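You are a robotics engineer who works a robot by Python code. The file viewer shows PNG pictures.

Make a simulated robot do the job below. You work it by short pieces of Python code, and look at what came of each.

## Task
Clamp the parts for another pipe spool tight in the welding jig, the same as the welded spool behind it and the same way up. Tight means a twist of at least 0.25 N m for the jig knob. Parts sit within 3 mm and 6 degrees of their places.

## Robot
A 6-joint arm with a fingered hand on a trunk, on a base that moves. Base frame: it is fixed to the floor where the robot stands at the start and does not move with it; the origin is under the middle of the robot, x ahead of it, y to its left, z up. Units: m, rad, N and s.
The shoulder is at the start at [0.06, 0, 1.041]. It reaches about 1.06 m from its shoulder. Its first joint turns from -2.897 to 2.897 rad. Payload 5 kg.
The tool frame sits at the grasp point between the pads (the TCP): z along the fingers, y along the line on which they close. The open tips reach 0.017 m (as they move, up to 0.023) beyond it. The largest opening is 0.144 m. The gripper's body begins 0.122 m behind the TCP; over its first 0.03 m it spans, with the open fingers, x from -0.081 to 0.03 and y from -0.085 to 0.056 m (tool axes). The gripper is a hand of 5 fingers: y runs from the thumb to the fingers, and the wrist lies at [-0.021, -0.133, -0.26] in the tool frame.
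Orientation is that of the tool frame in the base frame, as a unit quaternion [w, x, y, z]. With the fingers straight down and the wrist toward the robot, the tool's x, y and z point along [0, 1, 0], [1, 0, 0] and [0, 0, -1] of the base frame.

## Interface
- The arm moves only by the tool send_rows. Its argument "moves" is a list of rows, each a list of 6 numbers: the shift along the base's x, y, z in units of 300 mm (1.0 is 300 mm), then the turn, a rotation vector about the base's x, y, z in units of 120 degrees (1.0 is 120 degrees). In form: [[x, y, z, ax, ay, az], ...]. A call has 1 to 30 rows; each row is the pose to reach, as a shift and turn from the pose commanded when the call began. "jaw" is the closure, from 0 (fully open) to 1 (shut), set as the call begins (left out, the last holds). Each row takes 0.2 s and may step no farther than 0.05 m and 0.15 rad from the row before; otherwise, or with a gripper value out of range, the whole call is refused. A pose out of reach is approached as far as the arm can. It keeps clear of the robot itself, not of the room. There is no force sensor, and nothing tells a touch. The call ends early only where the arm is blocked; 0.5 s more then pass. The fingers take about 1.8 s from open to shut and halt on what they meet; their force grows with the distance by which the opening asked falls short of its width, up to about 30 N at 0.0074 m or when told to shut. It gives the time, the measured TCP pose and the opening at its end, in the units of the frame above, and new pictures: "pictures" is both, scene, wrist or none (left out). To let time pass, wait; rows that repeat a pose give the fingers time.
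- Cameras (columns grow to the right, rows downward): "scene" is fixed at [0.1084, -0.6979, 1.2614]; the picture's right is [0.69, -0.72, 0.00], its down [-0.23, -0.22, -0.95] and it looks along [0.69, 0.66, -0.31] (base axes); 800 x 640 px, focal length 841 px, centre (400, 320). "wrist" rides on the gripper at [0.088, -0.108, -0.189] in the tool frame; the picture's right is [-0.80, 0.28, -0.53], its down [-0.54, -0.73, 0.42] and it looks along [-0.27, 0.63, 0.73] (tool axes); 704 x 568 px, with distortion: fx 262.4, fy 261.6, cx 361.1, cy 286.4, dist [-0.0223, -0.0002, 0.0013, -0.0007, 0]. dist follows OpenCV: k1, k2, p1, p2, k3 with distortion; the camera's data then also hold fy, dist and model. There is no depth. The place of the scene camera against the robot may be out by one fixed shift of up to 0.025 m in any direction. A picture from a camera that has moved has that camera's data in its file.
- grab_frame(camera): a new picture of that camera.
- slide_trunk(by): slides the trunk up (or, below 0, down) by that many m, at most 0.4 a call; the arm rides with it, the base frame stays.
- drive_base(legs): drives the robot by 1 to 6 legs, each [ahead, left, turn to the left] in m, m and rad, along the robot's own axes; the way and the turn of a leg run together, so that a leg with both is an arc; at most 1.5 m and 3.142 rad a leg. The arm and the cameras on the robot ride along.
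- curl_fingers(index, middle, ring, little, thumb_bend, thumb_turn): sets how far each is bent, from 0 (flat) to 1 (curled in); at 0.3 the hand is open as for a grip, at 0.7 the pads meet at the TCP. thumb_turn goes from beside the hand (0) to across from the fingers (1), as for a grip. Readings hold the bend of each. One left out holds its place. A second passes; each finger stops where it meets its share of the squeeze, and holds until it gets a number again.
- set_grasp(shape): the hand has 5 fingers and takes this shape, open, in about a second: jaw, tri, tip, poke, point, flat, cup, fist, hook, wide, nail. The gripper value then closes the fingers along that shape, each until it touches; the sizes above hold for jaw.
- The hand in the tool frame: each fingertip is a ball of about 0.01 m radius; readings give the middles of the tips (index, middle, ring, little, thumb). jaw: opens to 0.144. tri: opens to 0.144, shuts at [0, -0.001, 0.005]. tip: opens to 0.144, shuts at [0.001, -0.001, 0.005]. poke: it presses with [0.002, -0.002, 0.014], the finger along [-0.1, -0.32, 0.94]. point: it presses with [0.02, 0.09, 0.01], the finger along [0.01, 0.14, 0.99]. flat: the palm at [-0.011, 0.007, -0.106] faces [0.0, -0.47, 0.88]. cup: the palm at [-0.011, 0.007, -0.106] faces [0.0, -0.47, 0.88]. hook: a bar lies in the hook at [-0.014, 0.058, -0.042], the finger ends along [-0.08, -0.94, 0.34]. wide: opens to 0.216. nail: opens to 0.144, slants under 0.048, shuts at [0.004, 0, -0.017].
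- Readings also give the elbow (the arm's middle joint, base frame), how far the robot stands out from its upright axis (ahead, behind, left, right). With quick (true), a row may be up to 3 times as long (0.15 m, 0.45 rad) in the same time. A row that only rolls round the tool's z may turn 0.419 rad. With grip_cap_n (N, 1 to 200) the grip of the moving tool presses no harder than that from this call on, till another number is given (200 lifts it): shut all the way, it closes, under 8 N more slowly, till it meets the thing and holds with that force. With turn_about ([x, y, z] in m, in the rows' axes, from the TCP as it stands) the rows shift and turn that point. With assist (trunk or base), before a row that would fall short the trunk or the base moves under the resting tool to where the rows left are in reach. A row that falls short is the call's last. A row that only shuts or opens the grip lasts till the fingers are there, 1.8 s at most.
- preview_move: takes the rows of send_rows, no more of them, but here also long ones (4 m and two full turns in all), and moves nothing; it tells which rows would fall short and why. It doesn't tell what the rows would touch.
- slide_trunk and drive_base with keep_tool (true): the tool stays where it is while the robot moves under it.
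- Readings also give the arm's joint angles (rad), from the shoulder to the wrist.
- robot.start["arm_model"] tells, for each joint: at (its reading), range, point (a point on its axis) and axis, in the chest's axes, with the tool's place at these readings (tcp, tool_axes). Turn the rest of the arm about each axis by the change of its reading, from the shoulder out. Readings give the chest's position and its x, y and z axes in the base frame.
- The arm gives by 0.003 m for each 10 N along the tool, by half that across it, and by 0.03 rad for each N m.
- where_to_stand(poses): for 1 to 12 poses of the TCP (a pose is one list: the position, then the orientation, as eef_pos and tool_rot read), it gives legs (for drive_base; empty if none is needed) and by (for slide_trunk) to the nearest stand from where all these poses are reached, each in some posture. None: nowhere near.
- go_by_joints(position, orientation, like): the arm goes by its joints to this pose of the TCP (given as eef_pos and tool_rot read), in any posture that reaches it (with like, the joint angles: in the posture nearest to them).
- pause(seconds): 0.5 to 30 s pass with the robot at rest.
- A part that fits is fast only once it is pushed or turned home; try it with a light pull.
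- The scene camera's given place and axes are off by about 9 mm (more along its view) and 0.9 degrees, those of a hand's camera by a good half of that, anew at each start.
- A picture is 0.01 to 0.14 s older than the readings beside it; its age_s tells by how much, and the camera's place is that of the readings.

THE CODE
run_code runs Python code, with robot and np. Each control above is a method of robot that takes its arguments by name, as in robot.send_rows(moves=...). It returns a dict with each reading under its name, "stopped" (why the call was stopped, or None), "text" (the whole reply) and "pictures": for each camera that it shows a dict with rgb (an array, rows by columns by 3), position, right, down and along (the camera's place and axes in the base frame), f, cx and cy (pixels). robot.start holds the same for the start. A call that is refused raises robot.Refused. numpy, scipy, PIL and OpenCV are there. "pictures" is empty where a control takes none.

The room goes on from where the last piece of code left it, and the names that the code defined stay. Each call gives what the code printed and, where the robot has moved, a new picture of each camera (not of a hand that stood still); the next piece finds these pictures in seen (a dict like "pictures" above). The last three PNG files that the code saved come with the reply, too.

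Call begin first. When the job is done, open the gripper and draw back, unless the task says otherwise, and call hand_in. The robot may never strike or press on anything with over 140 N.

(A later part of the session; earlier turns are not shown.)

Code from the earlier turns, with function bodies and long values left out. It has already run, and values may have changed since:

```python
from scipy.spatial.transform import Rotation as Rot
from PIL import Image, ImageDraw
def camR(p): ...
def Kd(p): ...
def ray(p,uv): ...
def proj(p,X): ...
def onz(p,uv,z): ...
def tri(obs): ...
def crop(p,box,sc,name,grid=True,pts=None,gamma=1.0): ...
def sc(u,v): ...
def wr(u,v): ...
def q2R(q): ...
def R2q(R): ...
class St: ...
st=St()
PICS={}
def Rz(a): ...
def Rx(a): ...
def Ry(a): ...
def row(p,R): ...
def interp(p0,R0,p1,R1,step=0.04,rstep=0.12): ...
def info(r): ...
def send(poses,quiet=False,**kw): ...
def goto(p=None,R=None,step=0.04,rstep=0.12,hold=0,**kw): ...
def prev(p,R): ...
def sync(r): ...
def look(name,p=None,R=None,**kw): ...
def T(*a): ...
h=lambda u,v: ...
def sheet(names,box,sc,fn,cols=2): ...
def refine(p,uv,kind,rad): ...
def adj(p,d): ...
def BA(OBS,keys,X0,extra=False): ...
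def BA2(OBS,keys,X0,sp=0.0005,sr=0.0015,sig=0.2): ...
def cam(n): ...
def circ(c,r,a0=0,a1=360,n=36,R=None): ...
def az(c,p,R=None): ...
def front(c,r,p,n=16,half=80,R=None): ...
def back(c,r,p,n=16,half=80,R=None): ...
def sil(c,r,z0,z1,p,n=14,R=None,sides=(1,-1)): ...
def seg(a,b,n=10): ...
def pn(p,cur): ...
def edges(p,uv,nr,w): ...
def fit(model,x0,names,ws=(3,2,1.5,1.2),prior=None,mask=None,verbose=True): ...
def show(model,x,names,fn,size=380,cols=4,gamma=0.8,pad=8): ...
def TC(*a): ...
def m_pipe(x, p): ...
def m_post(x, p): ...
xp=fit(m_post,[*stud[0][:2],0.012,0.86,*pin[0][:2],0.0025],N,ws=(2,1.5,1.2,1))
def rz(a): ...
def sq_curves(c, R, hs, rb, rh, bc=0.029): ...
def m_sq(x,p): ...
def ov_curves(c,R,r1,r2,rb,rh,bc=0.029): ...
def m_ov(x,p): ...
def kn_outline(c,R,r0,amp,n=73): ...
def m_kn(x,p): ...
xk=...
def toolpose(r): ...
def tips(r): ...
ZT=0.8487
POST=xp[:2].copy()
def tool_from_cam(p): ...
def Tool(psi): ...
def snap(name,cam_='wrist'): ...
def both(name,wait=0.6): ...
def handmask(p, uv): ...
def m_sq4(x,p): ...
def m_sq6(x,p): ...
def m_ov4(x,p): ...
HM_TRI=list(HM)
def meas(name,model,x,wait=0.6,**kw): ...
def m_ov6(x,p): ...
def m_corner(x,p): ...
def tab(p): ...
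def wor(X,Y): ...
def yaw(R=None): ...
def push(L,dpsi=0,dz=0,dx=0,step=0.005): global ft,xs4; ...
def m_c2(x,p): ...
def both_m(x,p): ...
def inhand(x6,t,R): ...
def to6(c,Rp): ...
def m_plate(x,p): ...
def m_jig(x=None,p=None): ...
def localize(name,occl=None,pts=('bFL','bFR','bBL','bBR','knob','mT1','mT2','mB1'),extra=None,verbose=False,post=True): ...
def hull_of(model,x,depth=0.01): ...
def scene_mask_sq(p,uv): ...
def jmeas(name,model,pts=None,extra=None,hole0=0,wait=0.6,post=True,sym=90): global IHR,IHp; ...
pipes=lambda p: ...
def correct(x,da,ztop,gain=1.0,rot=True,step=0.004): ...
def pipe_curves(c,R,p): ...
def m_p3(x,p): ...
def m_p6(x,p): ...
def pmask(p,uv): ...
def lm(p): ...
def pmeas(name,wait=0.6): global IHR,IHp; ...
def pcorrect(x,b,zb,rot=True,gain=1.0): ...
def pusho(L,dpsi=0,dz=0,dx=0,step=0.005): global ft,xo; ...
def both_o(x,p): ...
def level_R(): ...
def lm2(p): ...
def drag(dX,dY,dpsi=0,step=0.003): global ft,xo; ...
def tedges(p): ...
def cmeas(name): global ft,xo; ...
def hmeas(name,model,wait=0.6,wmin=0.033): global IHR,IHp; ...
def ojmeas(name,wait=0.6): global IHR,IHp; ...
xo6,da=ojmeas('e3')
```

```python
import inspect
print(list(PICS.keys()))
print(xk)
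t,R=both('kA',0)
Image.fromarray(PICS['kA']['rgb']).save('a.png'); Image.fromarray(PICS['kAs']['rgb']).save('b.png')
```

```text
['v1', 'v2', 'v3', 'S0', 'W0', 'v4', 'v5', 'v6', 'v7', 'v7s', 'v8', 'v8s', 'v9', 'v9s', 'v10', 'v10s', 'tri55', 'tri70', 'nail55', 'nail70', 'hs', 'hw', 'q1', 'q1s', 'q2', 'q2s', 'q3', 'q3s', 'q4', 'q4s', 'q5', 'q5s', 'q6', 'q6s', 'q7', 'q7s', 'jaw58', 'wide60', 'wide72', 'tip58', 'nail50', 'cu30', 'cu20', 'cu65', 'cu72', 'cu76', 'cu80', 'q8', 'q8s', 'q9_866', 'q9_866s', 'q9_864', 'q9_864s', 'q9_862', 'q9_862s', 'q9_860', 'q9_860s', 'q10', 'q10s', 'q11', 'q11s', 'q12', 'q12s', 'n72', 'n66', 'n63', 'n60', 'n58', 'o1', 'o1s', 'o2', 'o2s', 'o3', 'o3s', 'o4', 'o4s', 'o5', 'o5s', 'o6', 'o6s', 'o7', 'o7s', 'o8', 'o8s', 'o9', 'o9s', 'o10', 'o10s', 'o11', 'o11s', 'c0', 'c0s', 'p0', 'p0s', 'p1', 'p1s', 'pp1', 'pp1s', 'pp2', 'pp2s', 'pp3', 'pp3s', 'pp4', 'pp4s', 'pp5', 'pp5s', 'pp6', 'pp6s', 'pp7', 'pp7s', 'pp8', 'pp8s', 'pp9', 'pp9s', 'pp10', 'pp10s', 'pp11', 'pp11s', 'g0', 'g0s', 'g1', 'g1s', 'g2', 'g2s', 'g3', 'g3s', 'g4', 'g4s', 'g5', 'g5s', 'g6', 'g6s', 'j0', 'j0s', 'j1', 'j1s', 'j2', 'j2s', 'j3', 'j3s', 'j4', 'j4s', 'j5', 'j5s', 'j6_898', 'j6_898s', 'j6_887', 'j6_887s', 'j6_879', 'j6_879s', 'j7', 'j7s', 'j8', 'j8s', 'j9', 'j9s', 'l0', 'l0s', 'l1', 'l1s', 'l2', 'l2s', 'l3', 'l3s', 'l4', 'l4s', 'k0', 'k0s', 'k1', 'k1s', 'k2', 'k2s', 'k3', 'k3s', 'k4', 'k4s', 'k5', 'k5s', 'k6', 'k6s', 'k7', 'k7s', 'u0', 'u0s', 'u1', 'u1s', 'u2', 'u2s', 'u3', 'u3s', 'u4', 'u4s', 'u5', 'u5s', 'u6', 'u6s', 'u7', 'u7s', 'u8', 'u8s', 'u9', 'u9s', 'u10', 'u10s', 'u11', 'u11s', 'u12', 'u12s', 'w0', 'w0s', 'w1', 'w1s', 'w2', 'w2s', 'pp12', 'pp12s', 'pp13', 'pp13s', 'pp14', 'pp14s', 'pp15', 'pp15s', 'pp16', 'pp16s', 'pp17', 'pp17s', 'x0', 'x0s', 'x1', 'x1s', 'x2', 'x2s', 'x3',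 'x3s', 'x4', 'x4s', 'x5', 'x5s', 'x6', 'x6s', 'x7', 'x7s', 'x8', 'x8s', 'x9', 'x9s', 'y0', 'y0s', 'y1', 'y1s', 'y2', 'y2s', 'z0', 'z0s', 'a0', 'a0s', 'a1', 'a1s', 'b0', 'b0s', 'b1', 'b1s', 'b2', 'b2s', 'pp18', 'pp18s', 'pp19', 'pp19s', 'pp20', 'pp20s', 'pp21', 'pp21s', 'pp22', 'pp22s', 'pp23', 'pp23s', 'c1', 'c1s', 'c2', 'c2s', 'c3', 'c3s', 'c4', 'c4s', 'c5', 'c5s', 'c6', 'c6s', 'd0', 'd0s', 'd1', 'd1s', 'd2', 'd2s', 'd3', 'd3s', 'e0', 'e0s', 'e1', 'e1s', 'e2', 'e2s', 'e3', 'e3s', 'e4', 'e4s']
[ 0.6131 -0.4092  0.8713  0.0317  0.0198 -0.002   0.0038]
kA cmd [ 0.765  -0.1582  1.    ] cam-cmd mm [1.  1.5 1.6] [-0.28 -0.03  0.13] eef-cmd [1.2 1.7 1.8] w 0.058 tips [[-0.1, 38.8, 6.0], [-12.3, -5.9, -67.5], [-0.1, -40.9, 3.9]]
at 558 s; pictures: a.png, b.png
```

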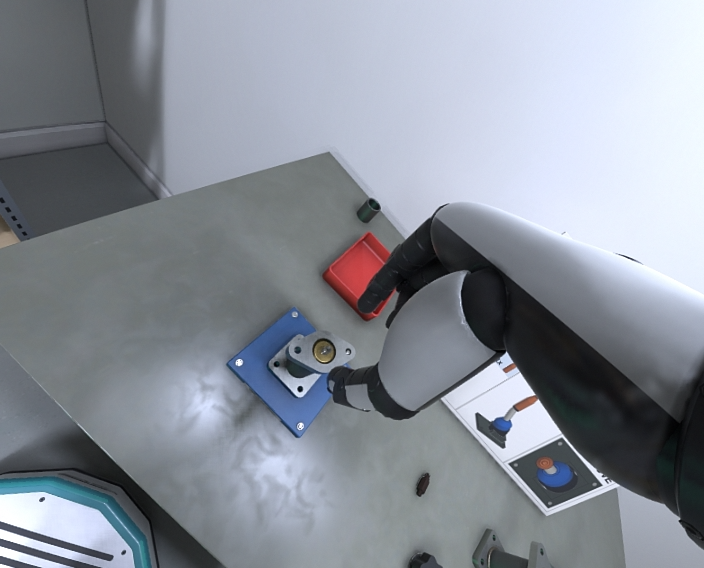

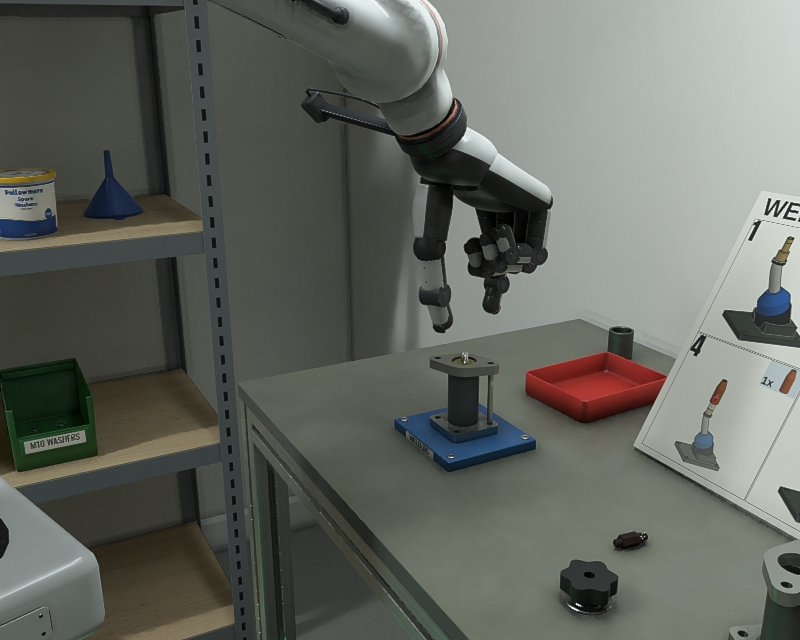

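```python
p=cam('kAs')
a=crop(p,(545,545,635,630),7,None,gamma=0.6); b=crop(p,(420,335,510,420),7,None,gamma=0.8)
S=Image.new('RGB',(1260,600)); S.paste(a,(0,0)); S.paste(b,(630,0)); S.save('a.png')
# which wrist pictures see the knob from near
L=[]
for n in PICS:
    q=PICS[n]
    if q['f']>500: continue
    q=cam(n); X=np.array([0.6131,-0.4092,0.865]); dep=(X-q['position'])@q['along']
    if dep<0.05: continue
    uv=proj(q,X)
    if 20<uv[0]<684 and 20<uv[1]<548 and handmask(q,uv[None])[0]: L.append((round(float(np.linalg.norm(X-q['position'])),3),n))
L.sort(); print(L[:12])
show(m_kn,xk,[n for _,n in L[:8]],'b.png',size=300,gamma=0.6)
```

```text
[(0.31, 'l3'), (0.311, 'l1'), (0.311, 'l2'), (0.32, 'l4'), (0.339, 'l0'), (0.388, 'v2'), (0.427, 'j8'), (0.428, 'j6_879'), (0.428, 'j7'), (0.432, 'j6_887'), (0.437, 'j6_898'), (0.44, 'v8')]
at 558 s; pictures: a.png, b.png
```

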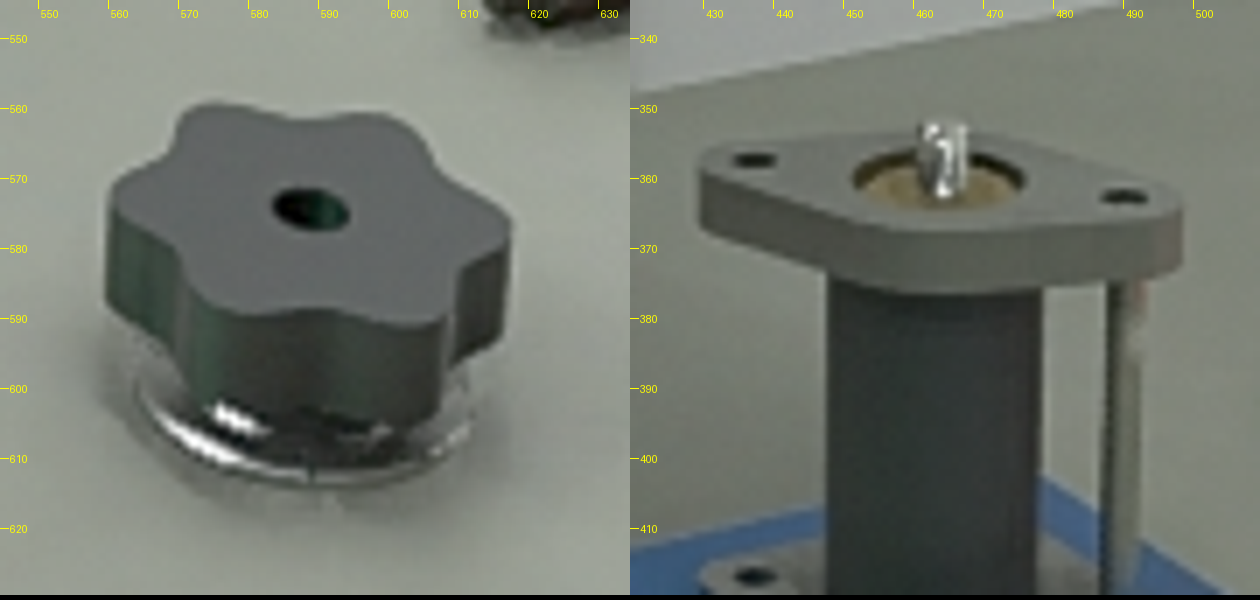

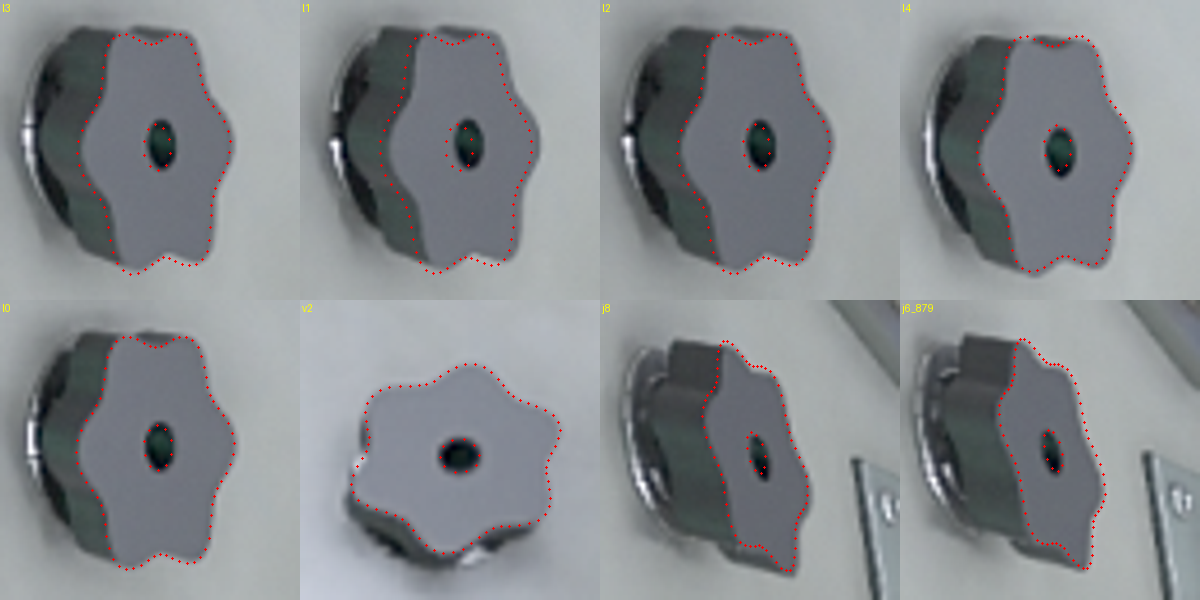

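```python
goto([0.765,-0.158,1.03])
st.last=robot.set_grasp(shape='tri'); HM=HM_TRI
goto(jaw=0.56,hold=3)
for a in (140,120,100,-100,-120,-140):
    ps=interp(st.p,st.R,np.array([*POST,0.965]),Tool(a),0.1,0.3)
    r=robot.preview_move(moves=[row(p,R) for p,R in ps]); print(a,r['text'][:400])
KY=36.4
goto([0.6131,-0.4092,1.03],Tool(KY))
goto([0.6125,-0.4105,0.93],step=0.025)
t,R=both('kb0')
xk=np.array([0.6131,-0.4092,0.8713,np.radians(6.4)/20,0.0198,0.002,0.0038])
x=fit(m_kn,xk,['kb0'],mask=handmask,prior=[0.003,0.003,0.0003,0.005,0.0002,0.0002,0.0002]); print(np.degrees(x[3]*20),R.T@(x[:3]-t))
show(m_kn,x,['kb0','kb0s'],'a.png',size=500,pad=30)
```

```text
t=558.5 pos [ 0.7655 -0.156   1.0321] err mm [0.5 2.  2.1] rot err deg [-0.32 -0.16  0.16] w 0.058 stop None
t=561.8 pos [ 0.7657 -0.1562  1.0318] err mm [0.7 1.8 1.8] rot err deg [-0.32 -0.    0.16] w 0.0631 stop None
140 would fall short: row 7, 8, 9 (row 7: joint 6 at its end (1 is at the shoulder); short by 0.003 m and 0.14 rad; another posture of the arm reaches the last pose; with assist the robot looks for a place from which the rows are in reach)
fingertips at the last pose, as now bent (base frame): [[0.726, -0.136, 0.962], [0.742, -0.116, 0.962], [0.795, -0.132, 1.045], [0.807, -0.12, 1.054], [0.798, -0.18
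120 would fall short: row 7 (row 7: joint 6 at its end (1 is at the shoulder); short by 0.009 m and 0.332 rad; another posture of the arm reaches the last pose; with assist the robot looks for a place from which the rows are in reach)
fingertips at the last pose, as now bent (base frame): [[0.734, -0.123, 0.962], [0.756, -0.111, 0.962], [0.8, -0.144, 1.045], [0.816, -0.137, 1.054], [0.787, -0.19, 0.96
100 every row is in reach
fingertips at the last pose, as now bent (base frame): [[0.746, -0.114, 0.962], [0.771, -0.11, 0.962], [0.801, -0.156, 1.045], [0.818, -0.155, 1.054], [0.773, -0.195, 0.963]]
-100 every row is in reach
fingertips at the last pose, as now bent (base frame): [[0.77, -0.195, 0.962], [0.745, -0.191, 0.962], [0.732, -0.137, 1.045], [0.716, -0.132, 1.054], [0.772, -0.11, 0.963]]
-120 every row is in reach
fingertips at the last pose, as now bent (base frame): [[0.755, -0.194, 0.962], [0.733, -0.182, 0.962], [0.74, -0.127, 1.045], [0.726, -0.116, 1.054], [0.787, -0.115, 0.963]]
-140 every row is in reach
fingertips at the last pose, as now bent (base frame): [[0.742, -0.188, 0.962], [0.725, -0.169, 0.962], [0.75, -0.12, 1.045], [0.741, -0.105, 1.054], [0.798, -0.125, 0.963]]
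t=564.5 pos [ 0.6157 -0.4063  1.0295] err mm [ 2.6  2.9 -0.5] rot err deg [0.15 0.05 0.11] w 0.0636 stop None
t=566.6 pos [ 0.615  -0.4076  0.9312] err mm [2.5 2.9 1.2] rot err deg [0.15 0.05 0.11] w 0.0636 stop None
kb0 cmd [ 0.6125 -0.4105  0.93  ] cam-cmd mm [0.8 1.  2.8] [0.13 0.14 0.06] eef-cmd [2.4 2.9 1.2] w 0.0636 tips [[10.8, 41.2, 4.1], [-13.1, 40.6, 5.2], [-0.2, -43.0, 4.1]]
fit [ 0.6141 -0.4093  0.8713  0.0059  0.0199  0.0021  0.0041] med|r| 0.08 n 81
6.705251041175682 [-0.0005  0.0007  0.0614]
at 567 s; pictures: scene, wrist, a.png
```

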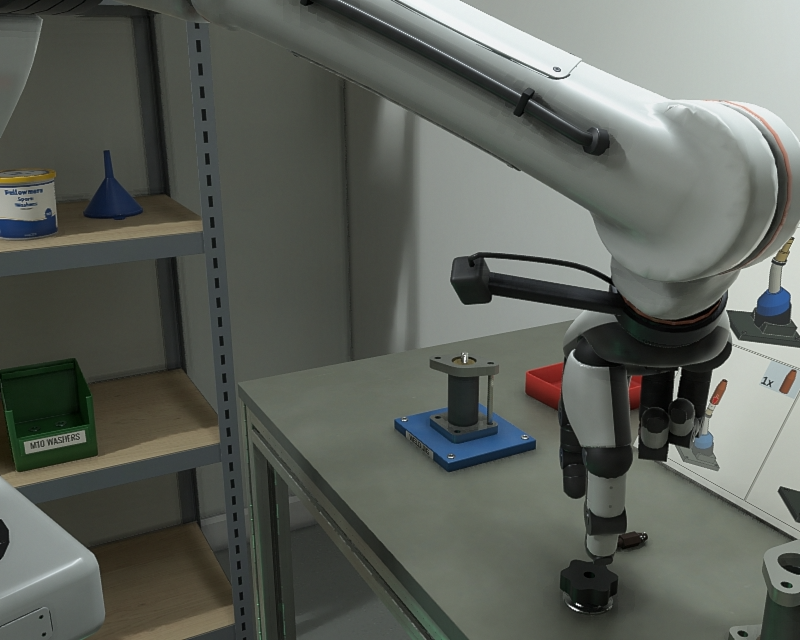

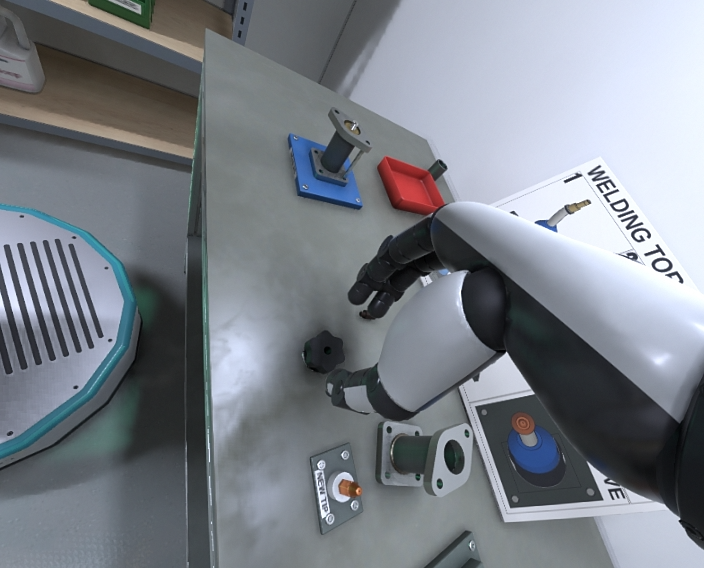

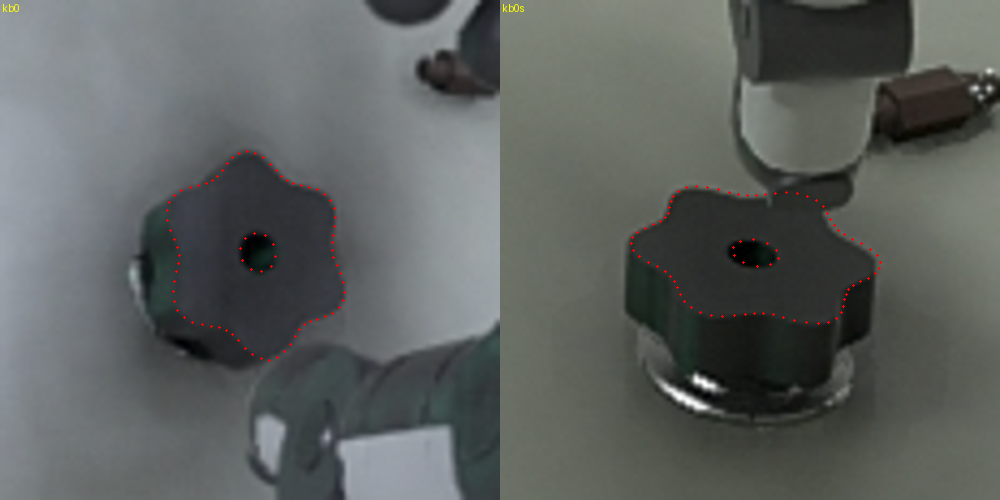

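```python
xk=x.copy()
KP=[0.003,0.003,0.0003,0.005,0.0002,0.0002,0.0002]
def kmeas(name,x0,wait=0.6,prior=KP):
    t,R=both(name,wait)
    x=fit(m_kn,x0,[name],mask=handmask,prior=prior,verbose=False); ft=R.T@(x[:3]-t)
    print('   knob',x[:3],'ang %.1f'%np.degrees(x[3]*20),'in tool',(ft*1000).round(1)); return x,ft
want=np.array([-0.0007,-0.0012])
d=R.T@(x[:3]-t); c=st.R@np.r_[d[:2]-want,0]
goto(st.p*[1,1,0]+c+[0,0,0.895],step=0.015)
x,ft=kmeas('kb1',xk)
c=st.R@np.r_[ft[:2]-want,0]
assert np.linalg.norm(c)<0.003
goto(st.p*[1,1,0]+c*0.7+[0,0,0.872],step=0.008)
x,ft=kmeas('kb2',xk)
show(m_kn,x,['kb2','kb2s'],'a.png',size=500,pad=40)
```

```text
t=568.2 pos [ 0.6136 -0.4073  0.8967] err mm [-0.3  1.9  1.7] rot err deg [0.21 0.15 0.01] w 0.0636 stop None
kb1 cmd [ 0.6139 -0.4092  0.895 ] cam-cmd mm [0.6 1.1 0.9] [0.11 0.05 0.06] eef-cmd [-0.5  1.6  1.9] w 0.0636 tips [[10.8, 41.2, 4.1], [-13.1, 40.6, 5.2], [-0.2, -43.0, 4.1]]
   knob [ 0.6142 -0.4093  0.8713] ang 6.3 in tool [-0.8 -1.  24.6]
t=569.7 pos [ 0.6142 -0.4079  0.8724] err mm [0.1 1.3 0.4] rot err deg [0.15 0.05 0.01] w 0.0636 stop None
kb2 cmd [ 0.6141 -0.4092  0.872 ] cam-cmd mm [-0.1  0.   1.2] [0.12 0.08 0.18] eef-cmd [-0.1  1.3  0.8] w 0.0636 tips [[10.8, 41.2, 4.1], [-13.1, 40.6, 5.2], [-0.2, -43.0, 4.1]]
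   knob [ 0.6142 -0.4101  0.8713] ang 6.6 in tool [-0.9 -0.4  1.9]
at 570 s; pictures: scene, wrist, a.png
```

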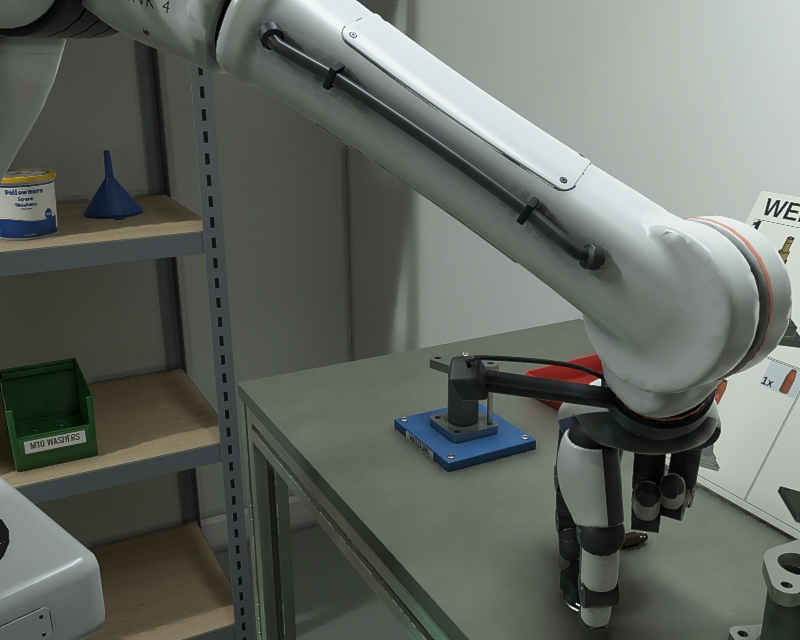

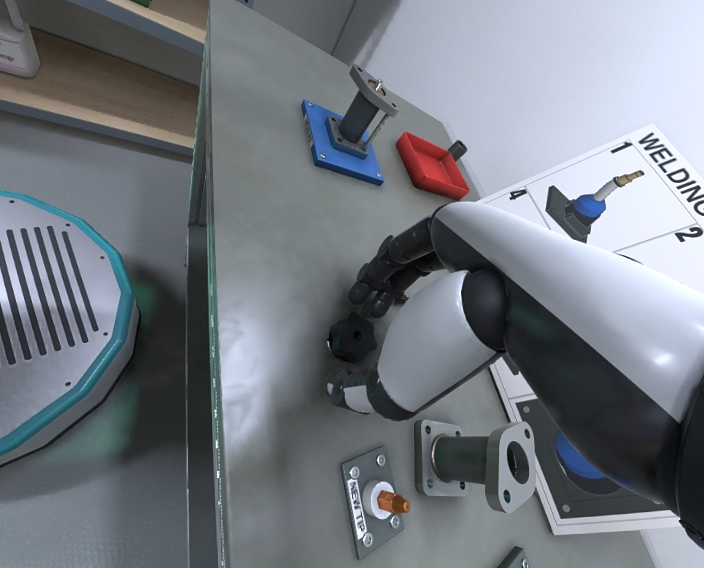

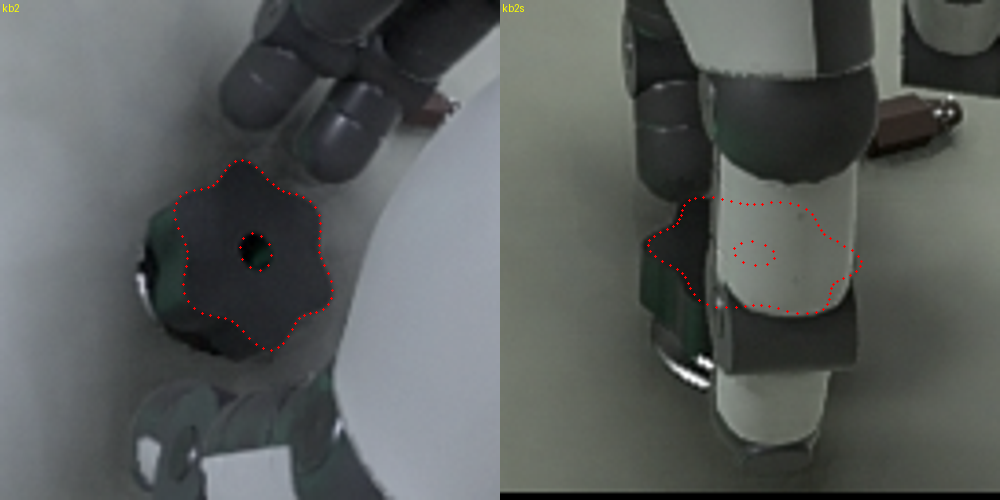

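```python
goto(st.p+st.R@[0,0.0005,0]+[0,0,-0.0024])
goto(jaw=0.66,hold=2,grip_cap_n=8)
goto(jaw=1.0,hold=8,grip_cap_n=8)
print(st.last['bend'])
goto(jaw=1.0,hold=3,grip_cap_n=16)
x,ft=kmeas('kb3',xk)
print(st.last['bend'])
show(m_kn,x,['kb3','kb3s'],'a.png',size=500,pad=40)
```

```text
t=570.8 pos [ 0.6158 -0.4069  0.8703] err mm [1.3 2.  0.7] rot err deg [0.15 0.05 0.11] w 0.0636 stop None
t=572.3 pos [ 0.6157 -0.4069  0.8706] err mm [1.2 2.  1. ] rot err deg [0.05 0.1  0.11] w 0.0495 stop None
t=575.1 pos [ 0.6157 -0.4069  0.8706] err mm [1.2 2.  1. ] rot err deg [0.15 0.05 0.11] w 0.034 stop None
[0.62, 0.62, 1.0, 1.0, 0.59, 1.0]
t=576.0 pos [ 0.6157 -0.4069  0.8704] err mm [1.2 2.  0.8] rot err deg [0.05 0.1  0.11] w 0.0325 stop None
kb3 cmd [ 0.6145 -0.4089  0.8696] cam-cmd mm [0.5 0.3 2.1] [0.09 0.08 0.08] eef-cmd [1.2 2.  0.9] w 0.0325 tips [[12.0, 24.2, 4.4], [-12.5, 24.0, 4.5], [-1.7, -28.1, 4.2]]
   knob [ 0.6137 -0.4101  0.8713] ang 9.1 in tool [-0.4 -2.   0.4]
[0.63, 0.62, 1.0, 1.0, 0.6, 1.0]
at 577 s; pictures: scene, wrist, a.png
```

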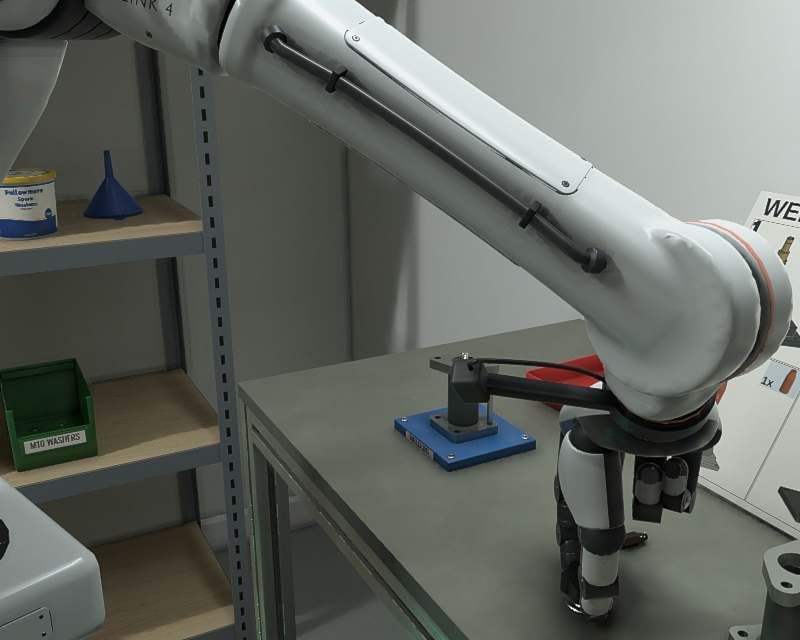

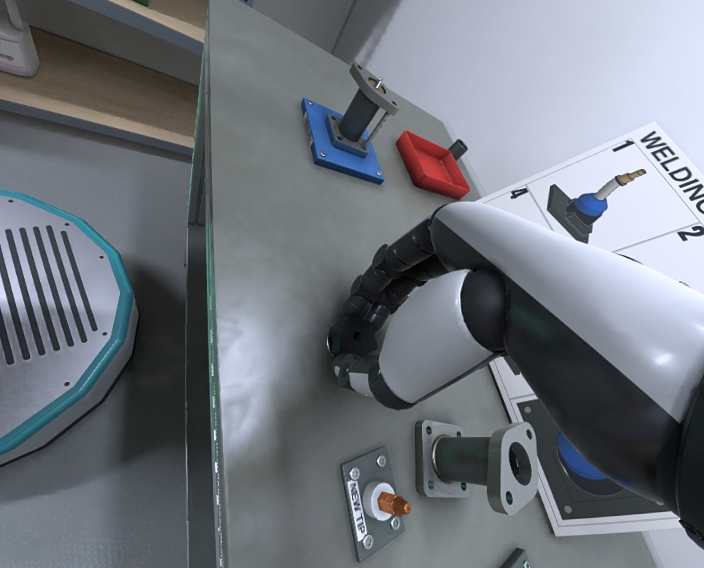

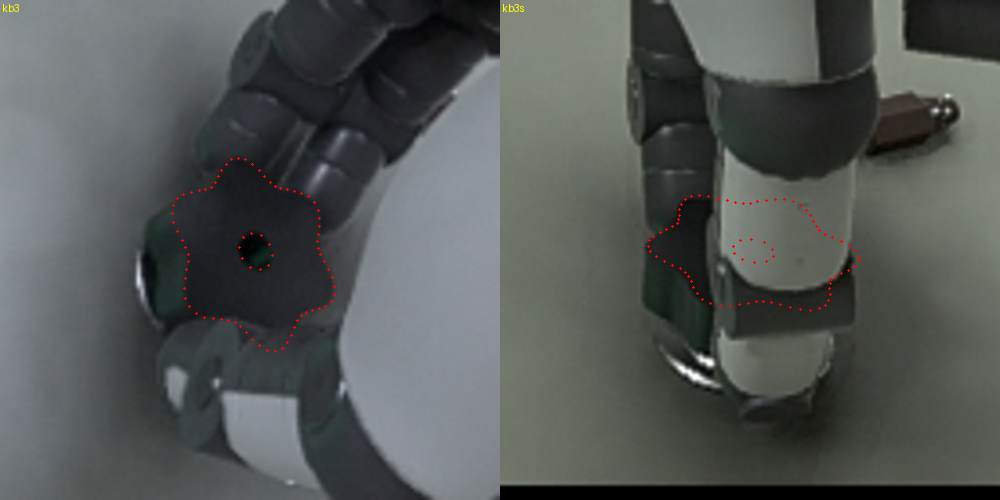

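```python
goto(st.p+[0,0,0.006],step=0.003,hold=1)
t,R=both('kb4',1.0)
print(st.last['bend'])
ims=[crop(cam(n),(315,300,395,380),6,None,gamma=0.55) for n in('kb3','kb4')]+[crop(cam(n),(545,560,625,640),6,None,gamma=0.6) for n in('kb3s','kb4s')]
S=Image.new('RGB',(960,960))
for i,im in enumerate(ims): S.paste(im,((i%2)*480,(i//2)*480))
S.save('a.png')
```

```text
t=577.4 pos [ 0.6157 -0.4083  0.878 ] err mm [1.2 0.6 2.4] rot err deg [0.05 0.1  0.11] w 0.0307 stop None
kb4 cmd [ 0.6145 -0.4089  0.8756] cam-cmd mm [2.1 1.  1.7] [0.1  0.08 0.08] eef-cmd [1.2 0.5 2. ] w 0.0314 tips [[12.0, 24.2, 4.4], [-12.5, 24.0, 4.5], [1.5, -28.6, 4.3]]
[0.62, 0.63, 1.0, 1.0, 0.61, 1.0]
at 578 s; pictures: scene, wrist, a.png
```

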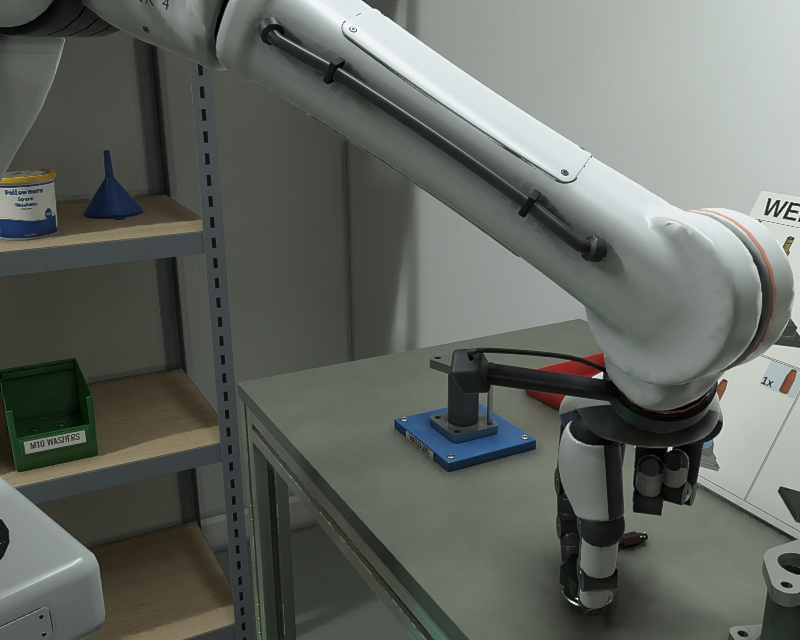

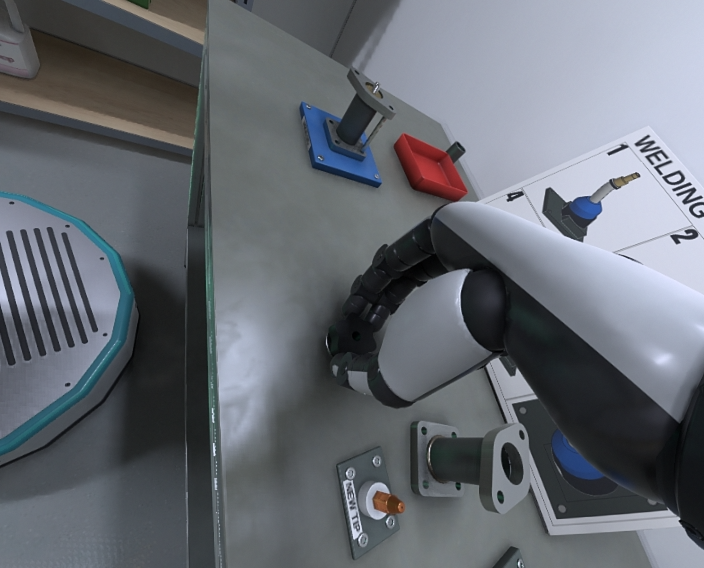

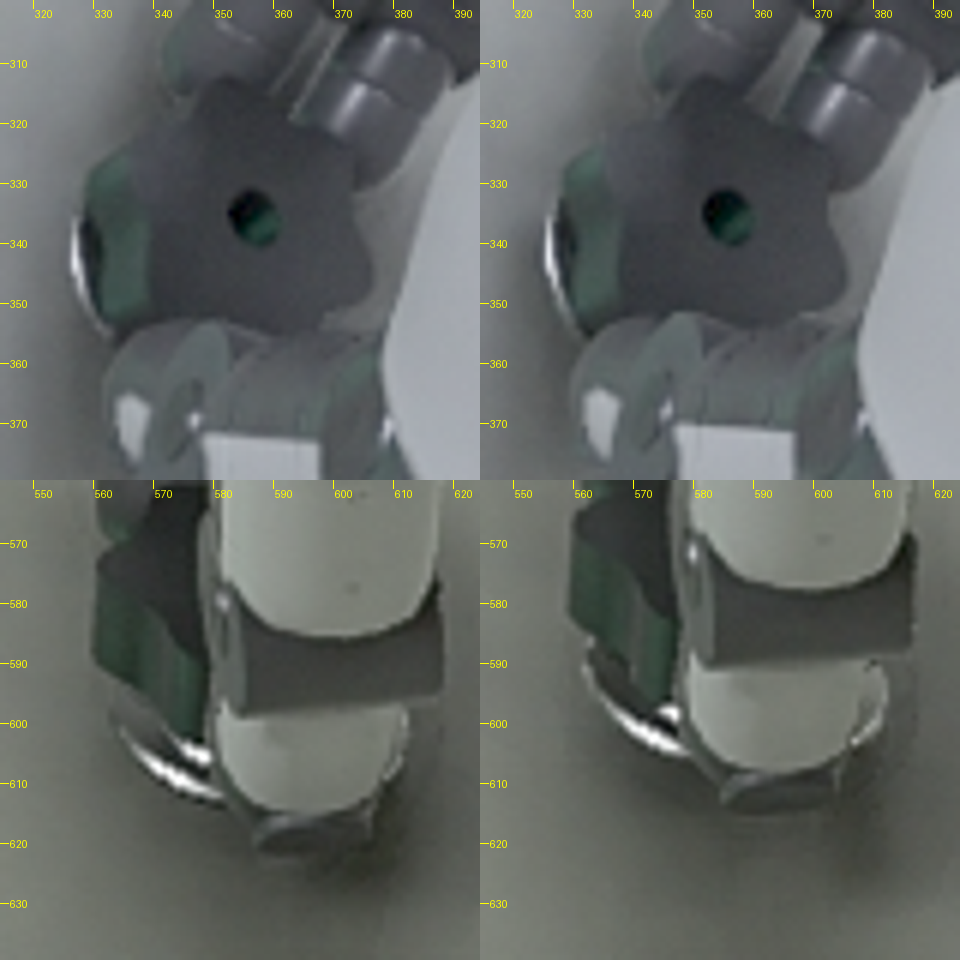

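```python
HM_KN=[(331,372),(331,360),(336,353),(345,350),(362,351),(377,350),(380,335),(390,310),(420,280),(435,210),(704,290),(704,568),(620,490),(500,360),(410,412),(340,392)]
HM=HM_KN
def m_kn6(x,p):
    Rp=Rot.from_rotvec([x[4]*20,x[5]*20,0]).as_matrix()@rz(x[3]*20); c=np.array(x[:3])
    a=np.linspace(0,2*np.pi,17); hole=c+np.c_[0.0040*np.cos(a),0.0040*np.sin(a),0*a]@Rp.T
    return [kn_outline(c,Rp,0.0199,0.0021),hole]
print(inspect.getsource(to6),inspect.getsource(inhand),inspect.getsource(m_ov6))
for i in range(6):
    t,R=both('kw%d'%i,0.5)
    x0=np.r_[t+R@[-0.0004,-0.002,0.0004],np.radians(8)/20,0.0199,0.0021,0.004]
    x=fit(m_kn,x0,['kw%d'%i],mask=handmask,prior=[0.003,0.003,0.001,0.005,0.0001,0.0001,0.0001],verbose=False)
    print('    in tool',(R.T@(x[:3]-t)*1000).round(1),'ang %.1f'%np.degrees(x[3]*20),st.last['bend'])
sheet(['kw%d'%i for i in range(6)],(315,300,395,380),4,'a.png')
```

```text
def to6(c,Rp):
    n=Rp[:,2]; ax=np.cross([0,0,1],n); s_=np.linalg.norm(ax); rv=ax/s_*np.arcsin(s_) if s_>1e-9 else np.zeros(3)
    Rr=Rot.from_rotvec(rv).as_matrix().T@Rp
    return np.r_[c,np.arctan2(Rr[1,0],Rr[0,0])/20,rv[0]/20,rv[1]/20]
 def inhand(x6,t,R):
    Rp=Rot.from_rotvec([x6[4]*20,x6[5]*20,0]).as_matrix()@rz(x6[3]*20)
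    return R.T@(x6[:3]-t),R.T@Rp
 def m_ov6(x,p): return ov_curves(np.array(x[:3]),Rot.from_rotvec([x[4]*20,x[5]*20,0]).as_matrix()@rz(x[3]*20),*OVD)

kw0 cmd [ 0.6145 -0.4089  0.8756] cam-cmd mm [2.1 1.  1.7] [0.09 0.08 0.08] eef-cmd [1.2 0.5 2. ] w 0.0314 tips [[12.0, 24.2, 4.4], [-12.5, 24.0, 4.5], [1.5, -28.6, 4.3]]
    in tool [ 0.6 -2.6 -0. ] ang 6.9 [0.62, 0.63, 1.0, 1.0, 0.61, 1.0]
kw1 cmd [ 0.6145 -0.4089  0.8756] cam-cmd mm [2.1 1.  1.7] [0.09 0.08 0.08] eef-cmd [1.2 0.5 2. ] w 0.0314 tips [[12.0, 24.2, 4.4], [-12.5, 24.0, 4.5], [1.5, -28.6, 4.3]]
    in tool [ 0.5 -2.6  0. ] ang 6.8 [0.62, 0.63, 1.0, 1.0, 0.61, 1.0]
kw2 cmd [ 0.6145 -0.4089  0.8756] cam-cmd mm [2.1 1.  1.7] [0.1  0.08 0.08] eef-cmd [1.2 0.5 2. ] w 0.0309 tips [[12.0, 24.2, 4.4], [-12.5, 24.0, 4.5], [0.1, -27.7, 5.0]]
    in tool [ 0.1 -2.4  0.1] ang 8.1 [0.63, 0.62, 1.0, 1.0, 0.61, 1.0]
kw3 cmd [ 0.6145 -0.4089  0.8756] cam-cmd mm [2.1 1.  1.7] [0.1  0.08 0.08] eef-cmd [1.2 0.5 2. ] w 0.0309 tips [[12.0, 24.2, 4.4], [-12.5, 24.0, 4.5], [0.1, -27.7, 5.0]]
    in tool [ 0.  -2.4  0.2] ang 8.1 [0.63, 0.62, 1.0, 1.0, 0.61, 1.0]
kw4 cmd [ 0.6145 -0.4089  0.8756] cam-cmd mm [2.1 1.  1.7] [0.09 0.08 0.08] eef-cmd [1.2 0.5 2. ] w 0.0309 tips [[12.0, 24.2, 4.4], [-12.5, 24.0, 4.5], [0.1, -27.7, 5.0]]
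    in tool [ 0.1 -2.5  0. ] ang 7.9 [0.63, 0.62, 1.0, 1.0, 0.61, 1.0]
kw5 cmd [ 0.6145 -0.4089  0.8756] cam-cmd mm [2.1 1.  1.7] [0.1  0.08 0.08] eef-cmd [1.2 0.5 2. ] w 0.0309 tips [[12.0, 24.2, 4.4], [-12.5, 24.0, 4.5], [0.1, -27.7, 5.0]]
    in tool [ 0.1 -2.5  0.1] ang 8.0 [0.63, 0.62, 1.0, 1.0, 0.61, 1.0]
at 581 s; pictures: scene, wrist, a.png
```

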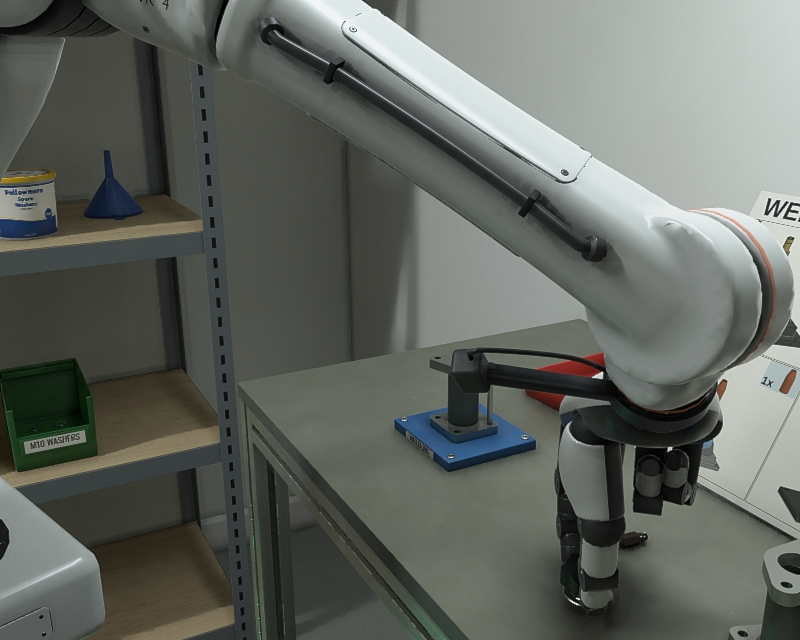

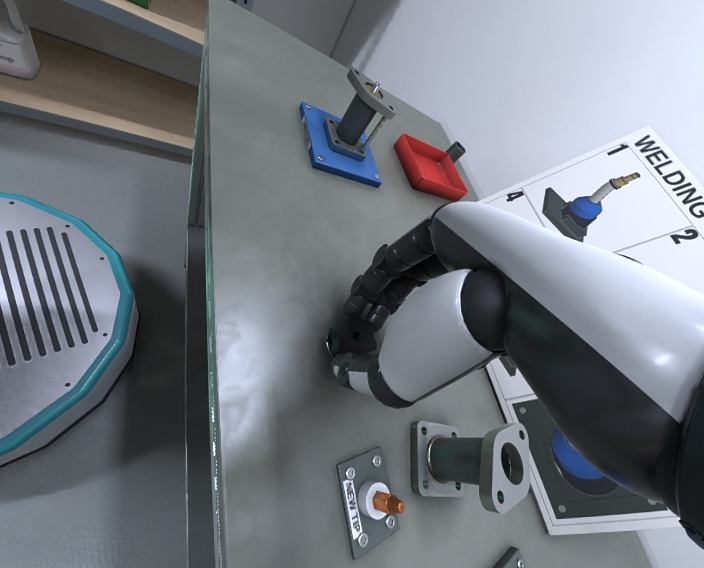

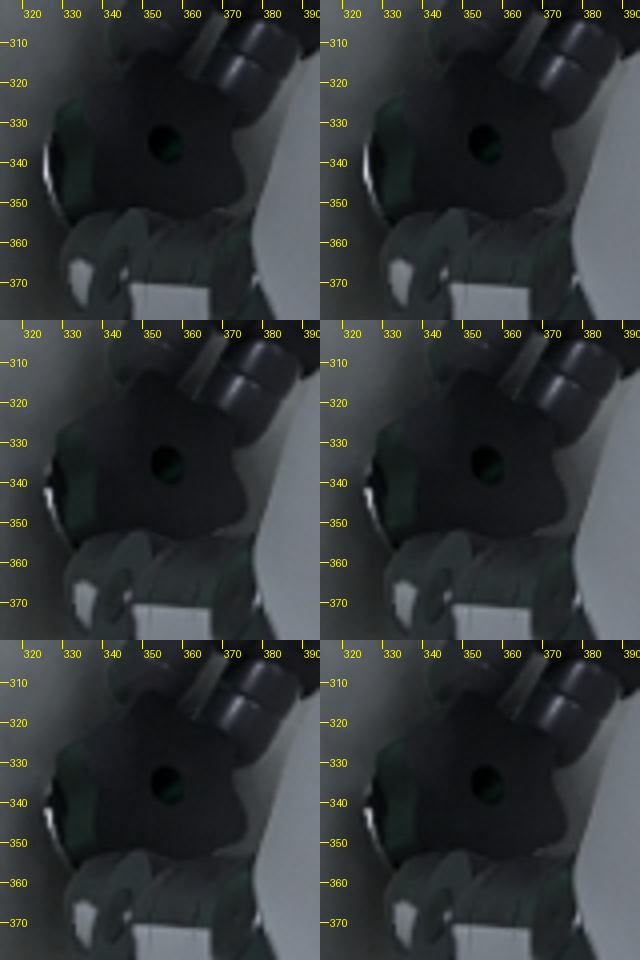

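```python
def guard(lo=0.027,hi=0.037):
    w=st.last['width']; assert lo<w<hi and not st.last['stopped'],('grip?',w,st.last['stopped'])
KI=np.array([0.0001,-0.0025,0.0001]); KA=8-36.4   # knob top centre in tool; lobe azimuth minus yaw
def kin(name,wait=0.6):
    global KI,KA
    t,R=both(name,wait); guard()
    x0=np.r_[t+R@KI,np.radians(KA+yaw(R))/20,0.0199,0.0021,0.004]
    x=fit(m_kn,x0,[name],mask=handmask,prior=[0.003,0.003,0.0007,0.005,0.0001,0.0001,0.0001],verbose=False)
    k=R.T@(x[:3]-t); KA=np.degrees(x[3]*20)-yaw(R)
    print('    knob',x[:3],'in tool',(k*1000).round(1),'ang-yaw %.1f'%KA)
    assert np.linalg.norm(k-KI)<0.003,'moved in hand'
    KI=k; return x
goto(st.p+[0,0,0.02],step=0.008); guard()
goto([st.p[0],st.p[1],0.93],step=0.015); guard()
x=kin('kc0')
goto([0.66,-0.33,1.0],step=0.02); guard()
goto([0.72,-0.22,1.005],Tool(90),step=0.02,rstep=0.08); guard()
x=kin('kc1')
tgt=np.array([*POST,1.0])-st.R@KI-np.array([0.0007,0.001,0.0015])
goto(tgt,step=0.02); guard()
x=kin('kc2')
show(m_kn,x,['kc2','kc2s'],'a.png',size=600,pad=40,gamma=0.6)
```

```text
t=582.5 pos [ 0.6144 -0.406   0.8982] err mm [-0.1  2.9  2.6] rot err deg [0.05 0.1  0.11] w 0.0329 stop None
t=583.4 pos [ 0.6153 -0.4065  0.9324] err mm [0.8 2.4 2.4] rot err deg [-0.    0.    0.11] w 0.0329 stop None
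kc0 cmd [ 0.6145 -0.4089  0.93  ] cam-cmd mm [0.2 0.6 0.2] [0.13 0.05 0.15] eef-cmd [0.6 2.1 1.9] w 0.0329 tips [[12.0, 24.2, 4.4], [-12.5, 24.0, 4.5], [0.7, -28.1, 3.9]]
    knob [ 0.613  -0.4094  0.9299] in tool [ 0.1 -2.   0.3] ang-yaw -28.6
t=585.7 pos [ 0.6602 -0.3287  1.0024] err mm [0.2 1.3 2.4] rot err deg [-0.05  0.15  0.11] w 0.0329 stop None
t=589.3 pos [ 0.7182 -0.2188  1.0064] err mm [-1.8  1.2  1.4] rot err deg [ 0.23 -0.11  0.23] w 0.0329 stop None
kc1 cmd [ 0.72  -0.22   1.005] cam-cmd mm [-0.8 -0.7  0.1] [0.07 0.01 0.21] eef-cmd [-1.4  1.4  1.3] w 0.0329 tips [[12.0, 24.2, 4.4], [-12.5, 24.0, 4.5], [-0.3, -28.6, 3.1]]
    knob [ 0.7194 -0.2226  1.0048] in tool [-0.2 -1.9  0.3] ang-yaw -27.5
t=591.2 pos [ 0.7638 -0.1539  0.998 ] err mm [ 0.5 -0.  -0.8] rot err deg [0.11 0.11 0.11] w 0.0315 stop None
kc2 cmd [ 0.7633 -0.1539  0.9988] cam-cmd mm [-1.   0.9 -0.3] [ 0.15 -0.11  0.21] eef-cmd [ 1.   0.4 -0.8] w 0.0315 tips [[12.0, 24.2, 4.4], [-12.5, 24.0, 4.5], [-0.1, -28.2, 3.5]]
    knob [ 0.7623 -0.1552  0.998 ] in tool [ 0.1 -2.2  0.4] ang-yaw -28.1
at 592 s; pictures: scene, wrist, a.png
```

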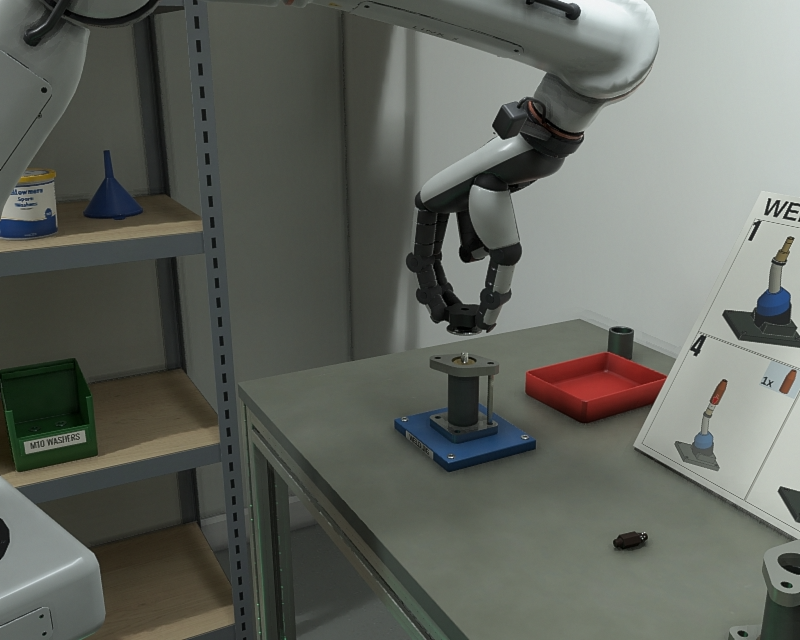

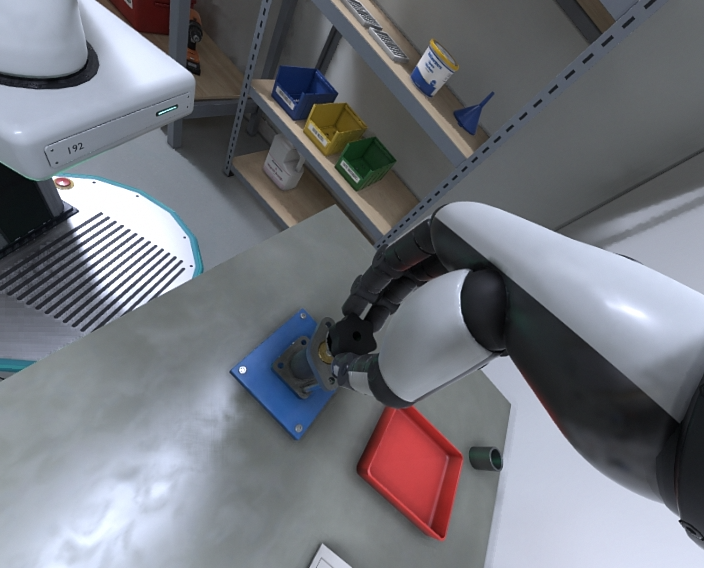

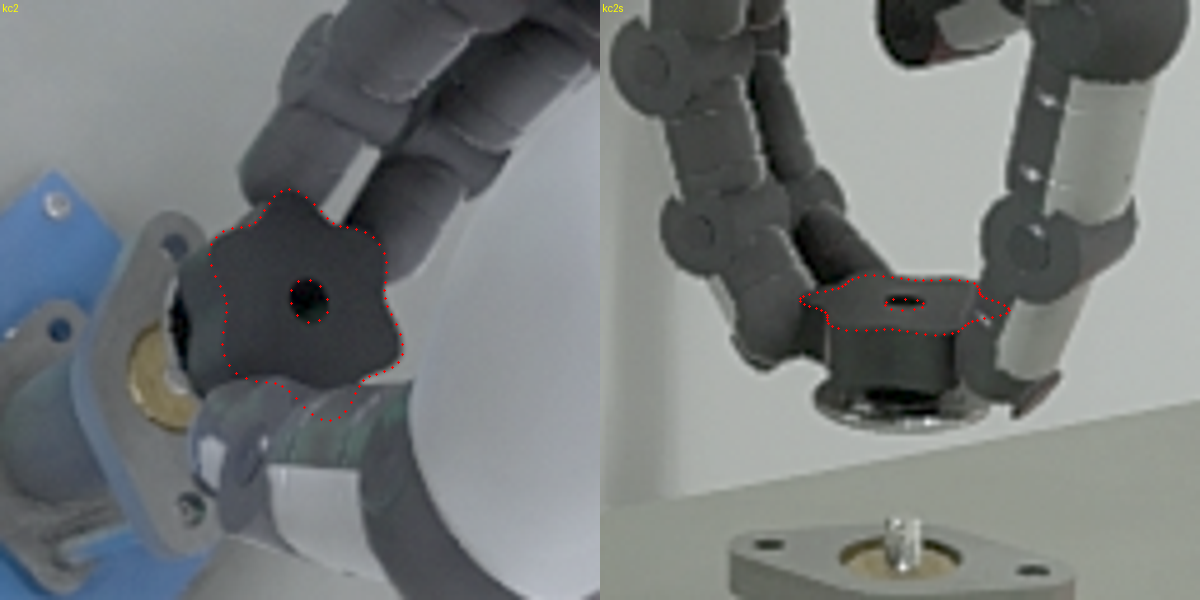

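```python
# washer from the scene picture on the table
def m_wash(x,p): return [front([x[0],x[1],x[2]],x[3],p)]
xw=fit(m_wash,[0.6137,-0.4095,ZT,0.019],['kAs','kb0s'],prior=[0.0003,0.0003,0.0003,0.003]); 
def m_stud(x,p): return sil([x[0],x[1],0],x[2],0.9415,x[3]-0.001,p)+[circ([x[0],x[1],x[3]],x[2],n=13)]
xs=fit(m_stud,[*POST,0.004,0.950],['kAs','kc2s'],prior=[0.0003,0.0003,0.002,0.002])
show(lambda x,p:m_stud(xs,p),xs,['kAs','kA','e3','kc2'],'a.png',size=300,pad=10)
show(m_wash,xw,['kAs'],'b.png',size=500,pad=10)
```

```text
fit [ 0.6137 -0.4095  0.8487  0.0186] med|r| 0.17 n 35
fit [ 0.7643 -0.1549  0.0035  0.9487] med|r| 0.18 n 85
at 592 s; pictures: a.png, b.png
```

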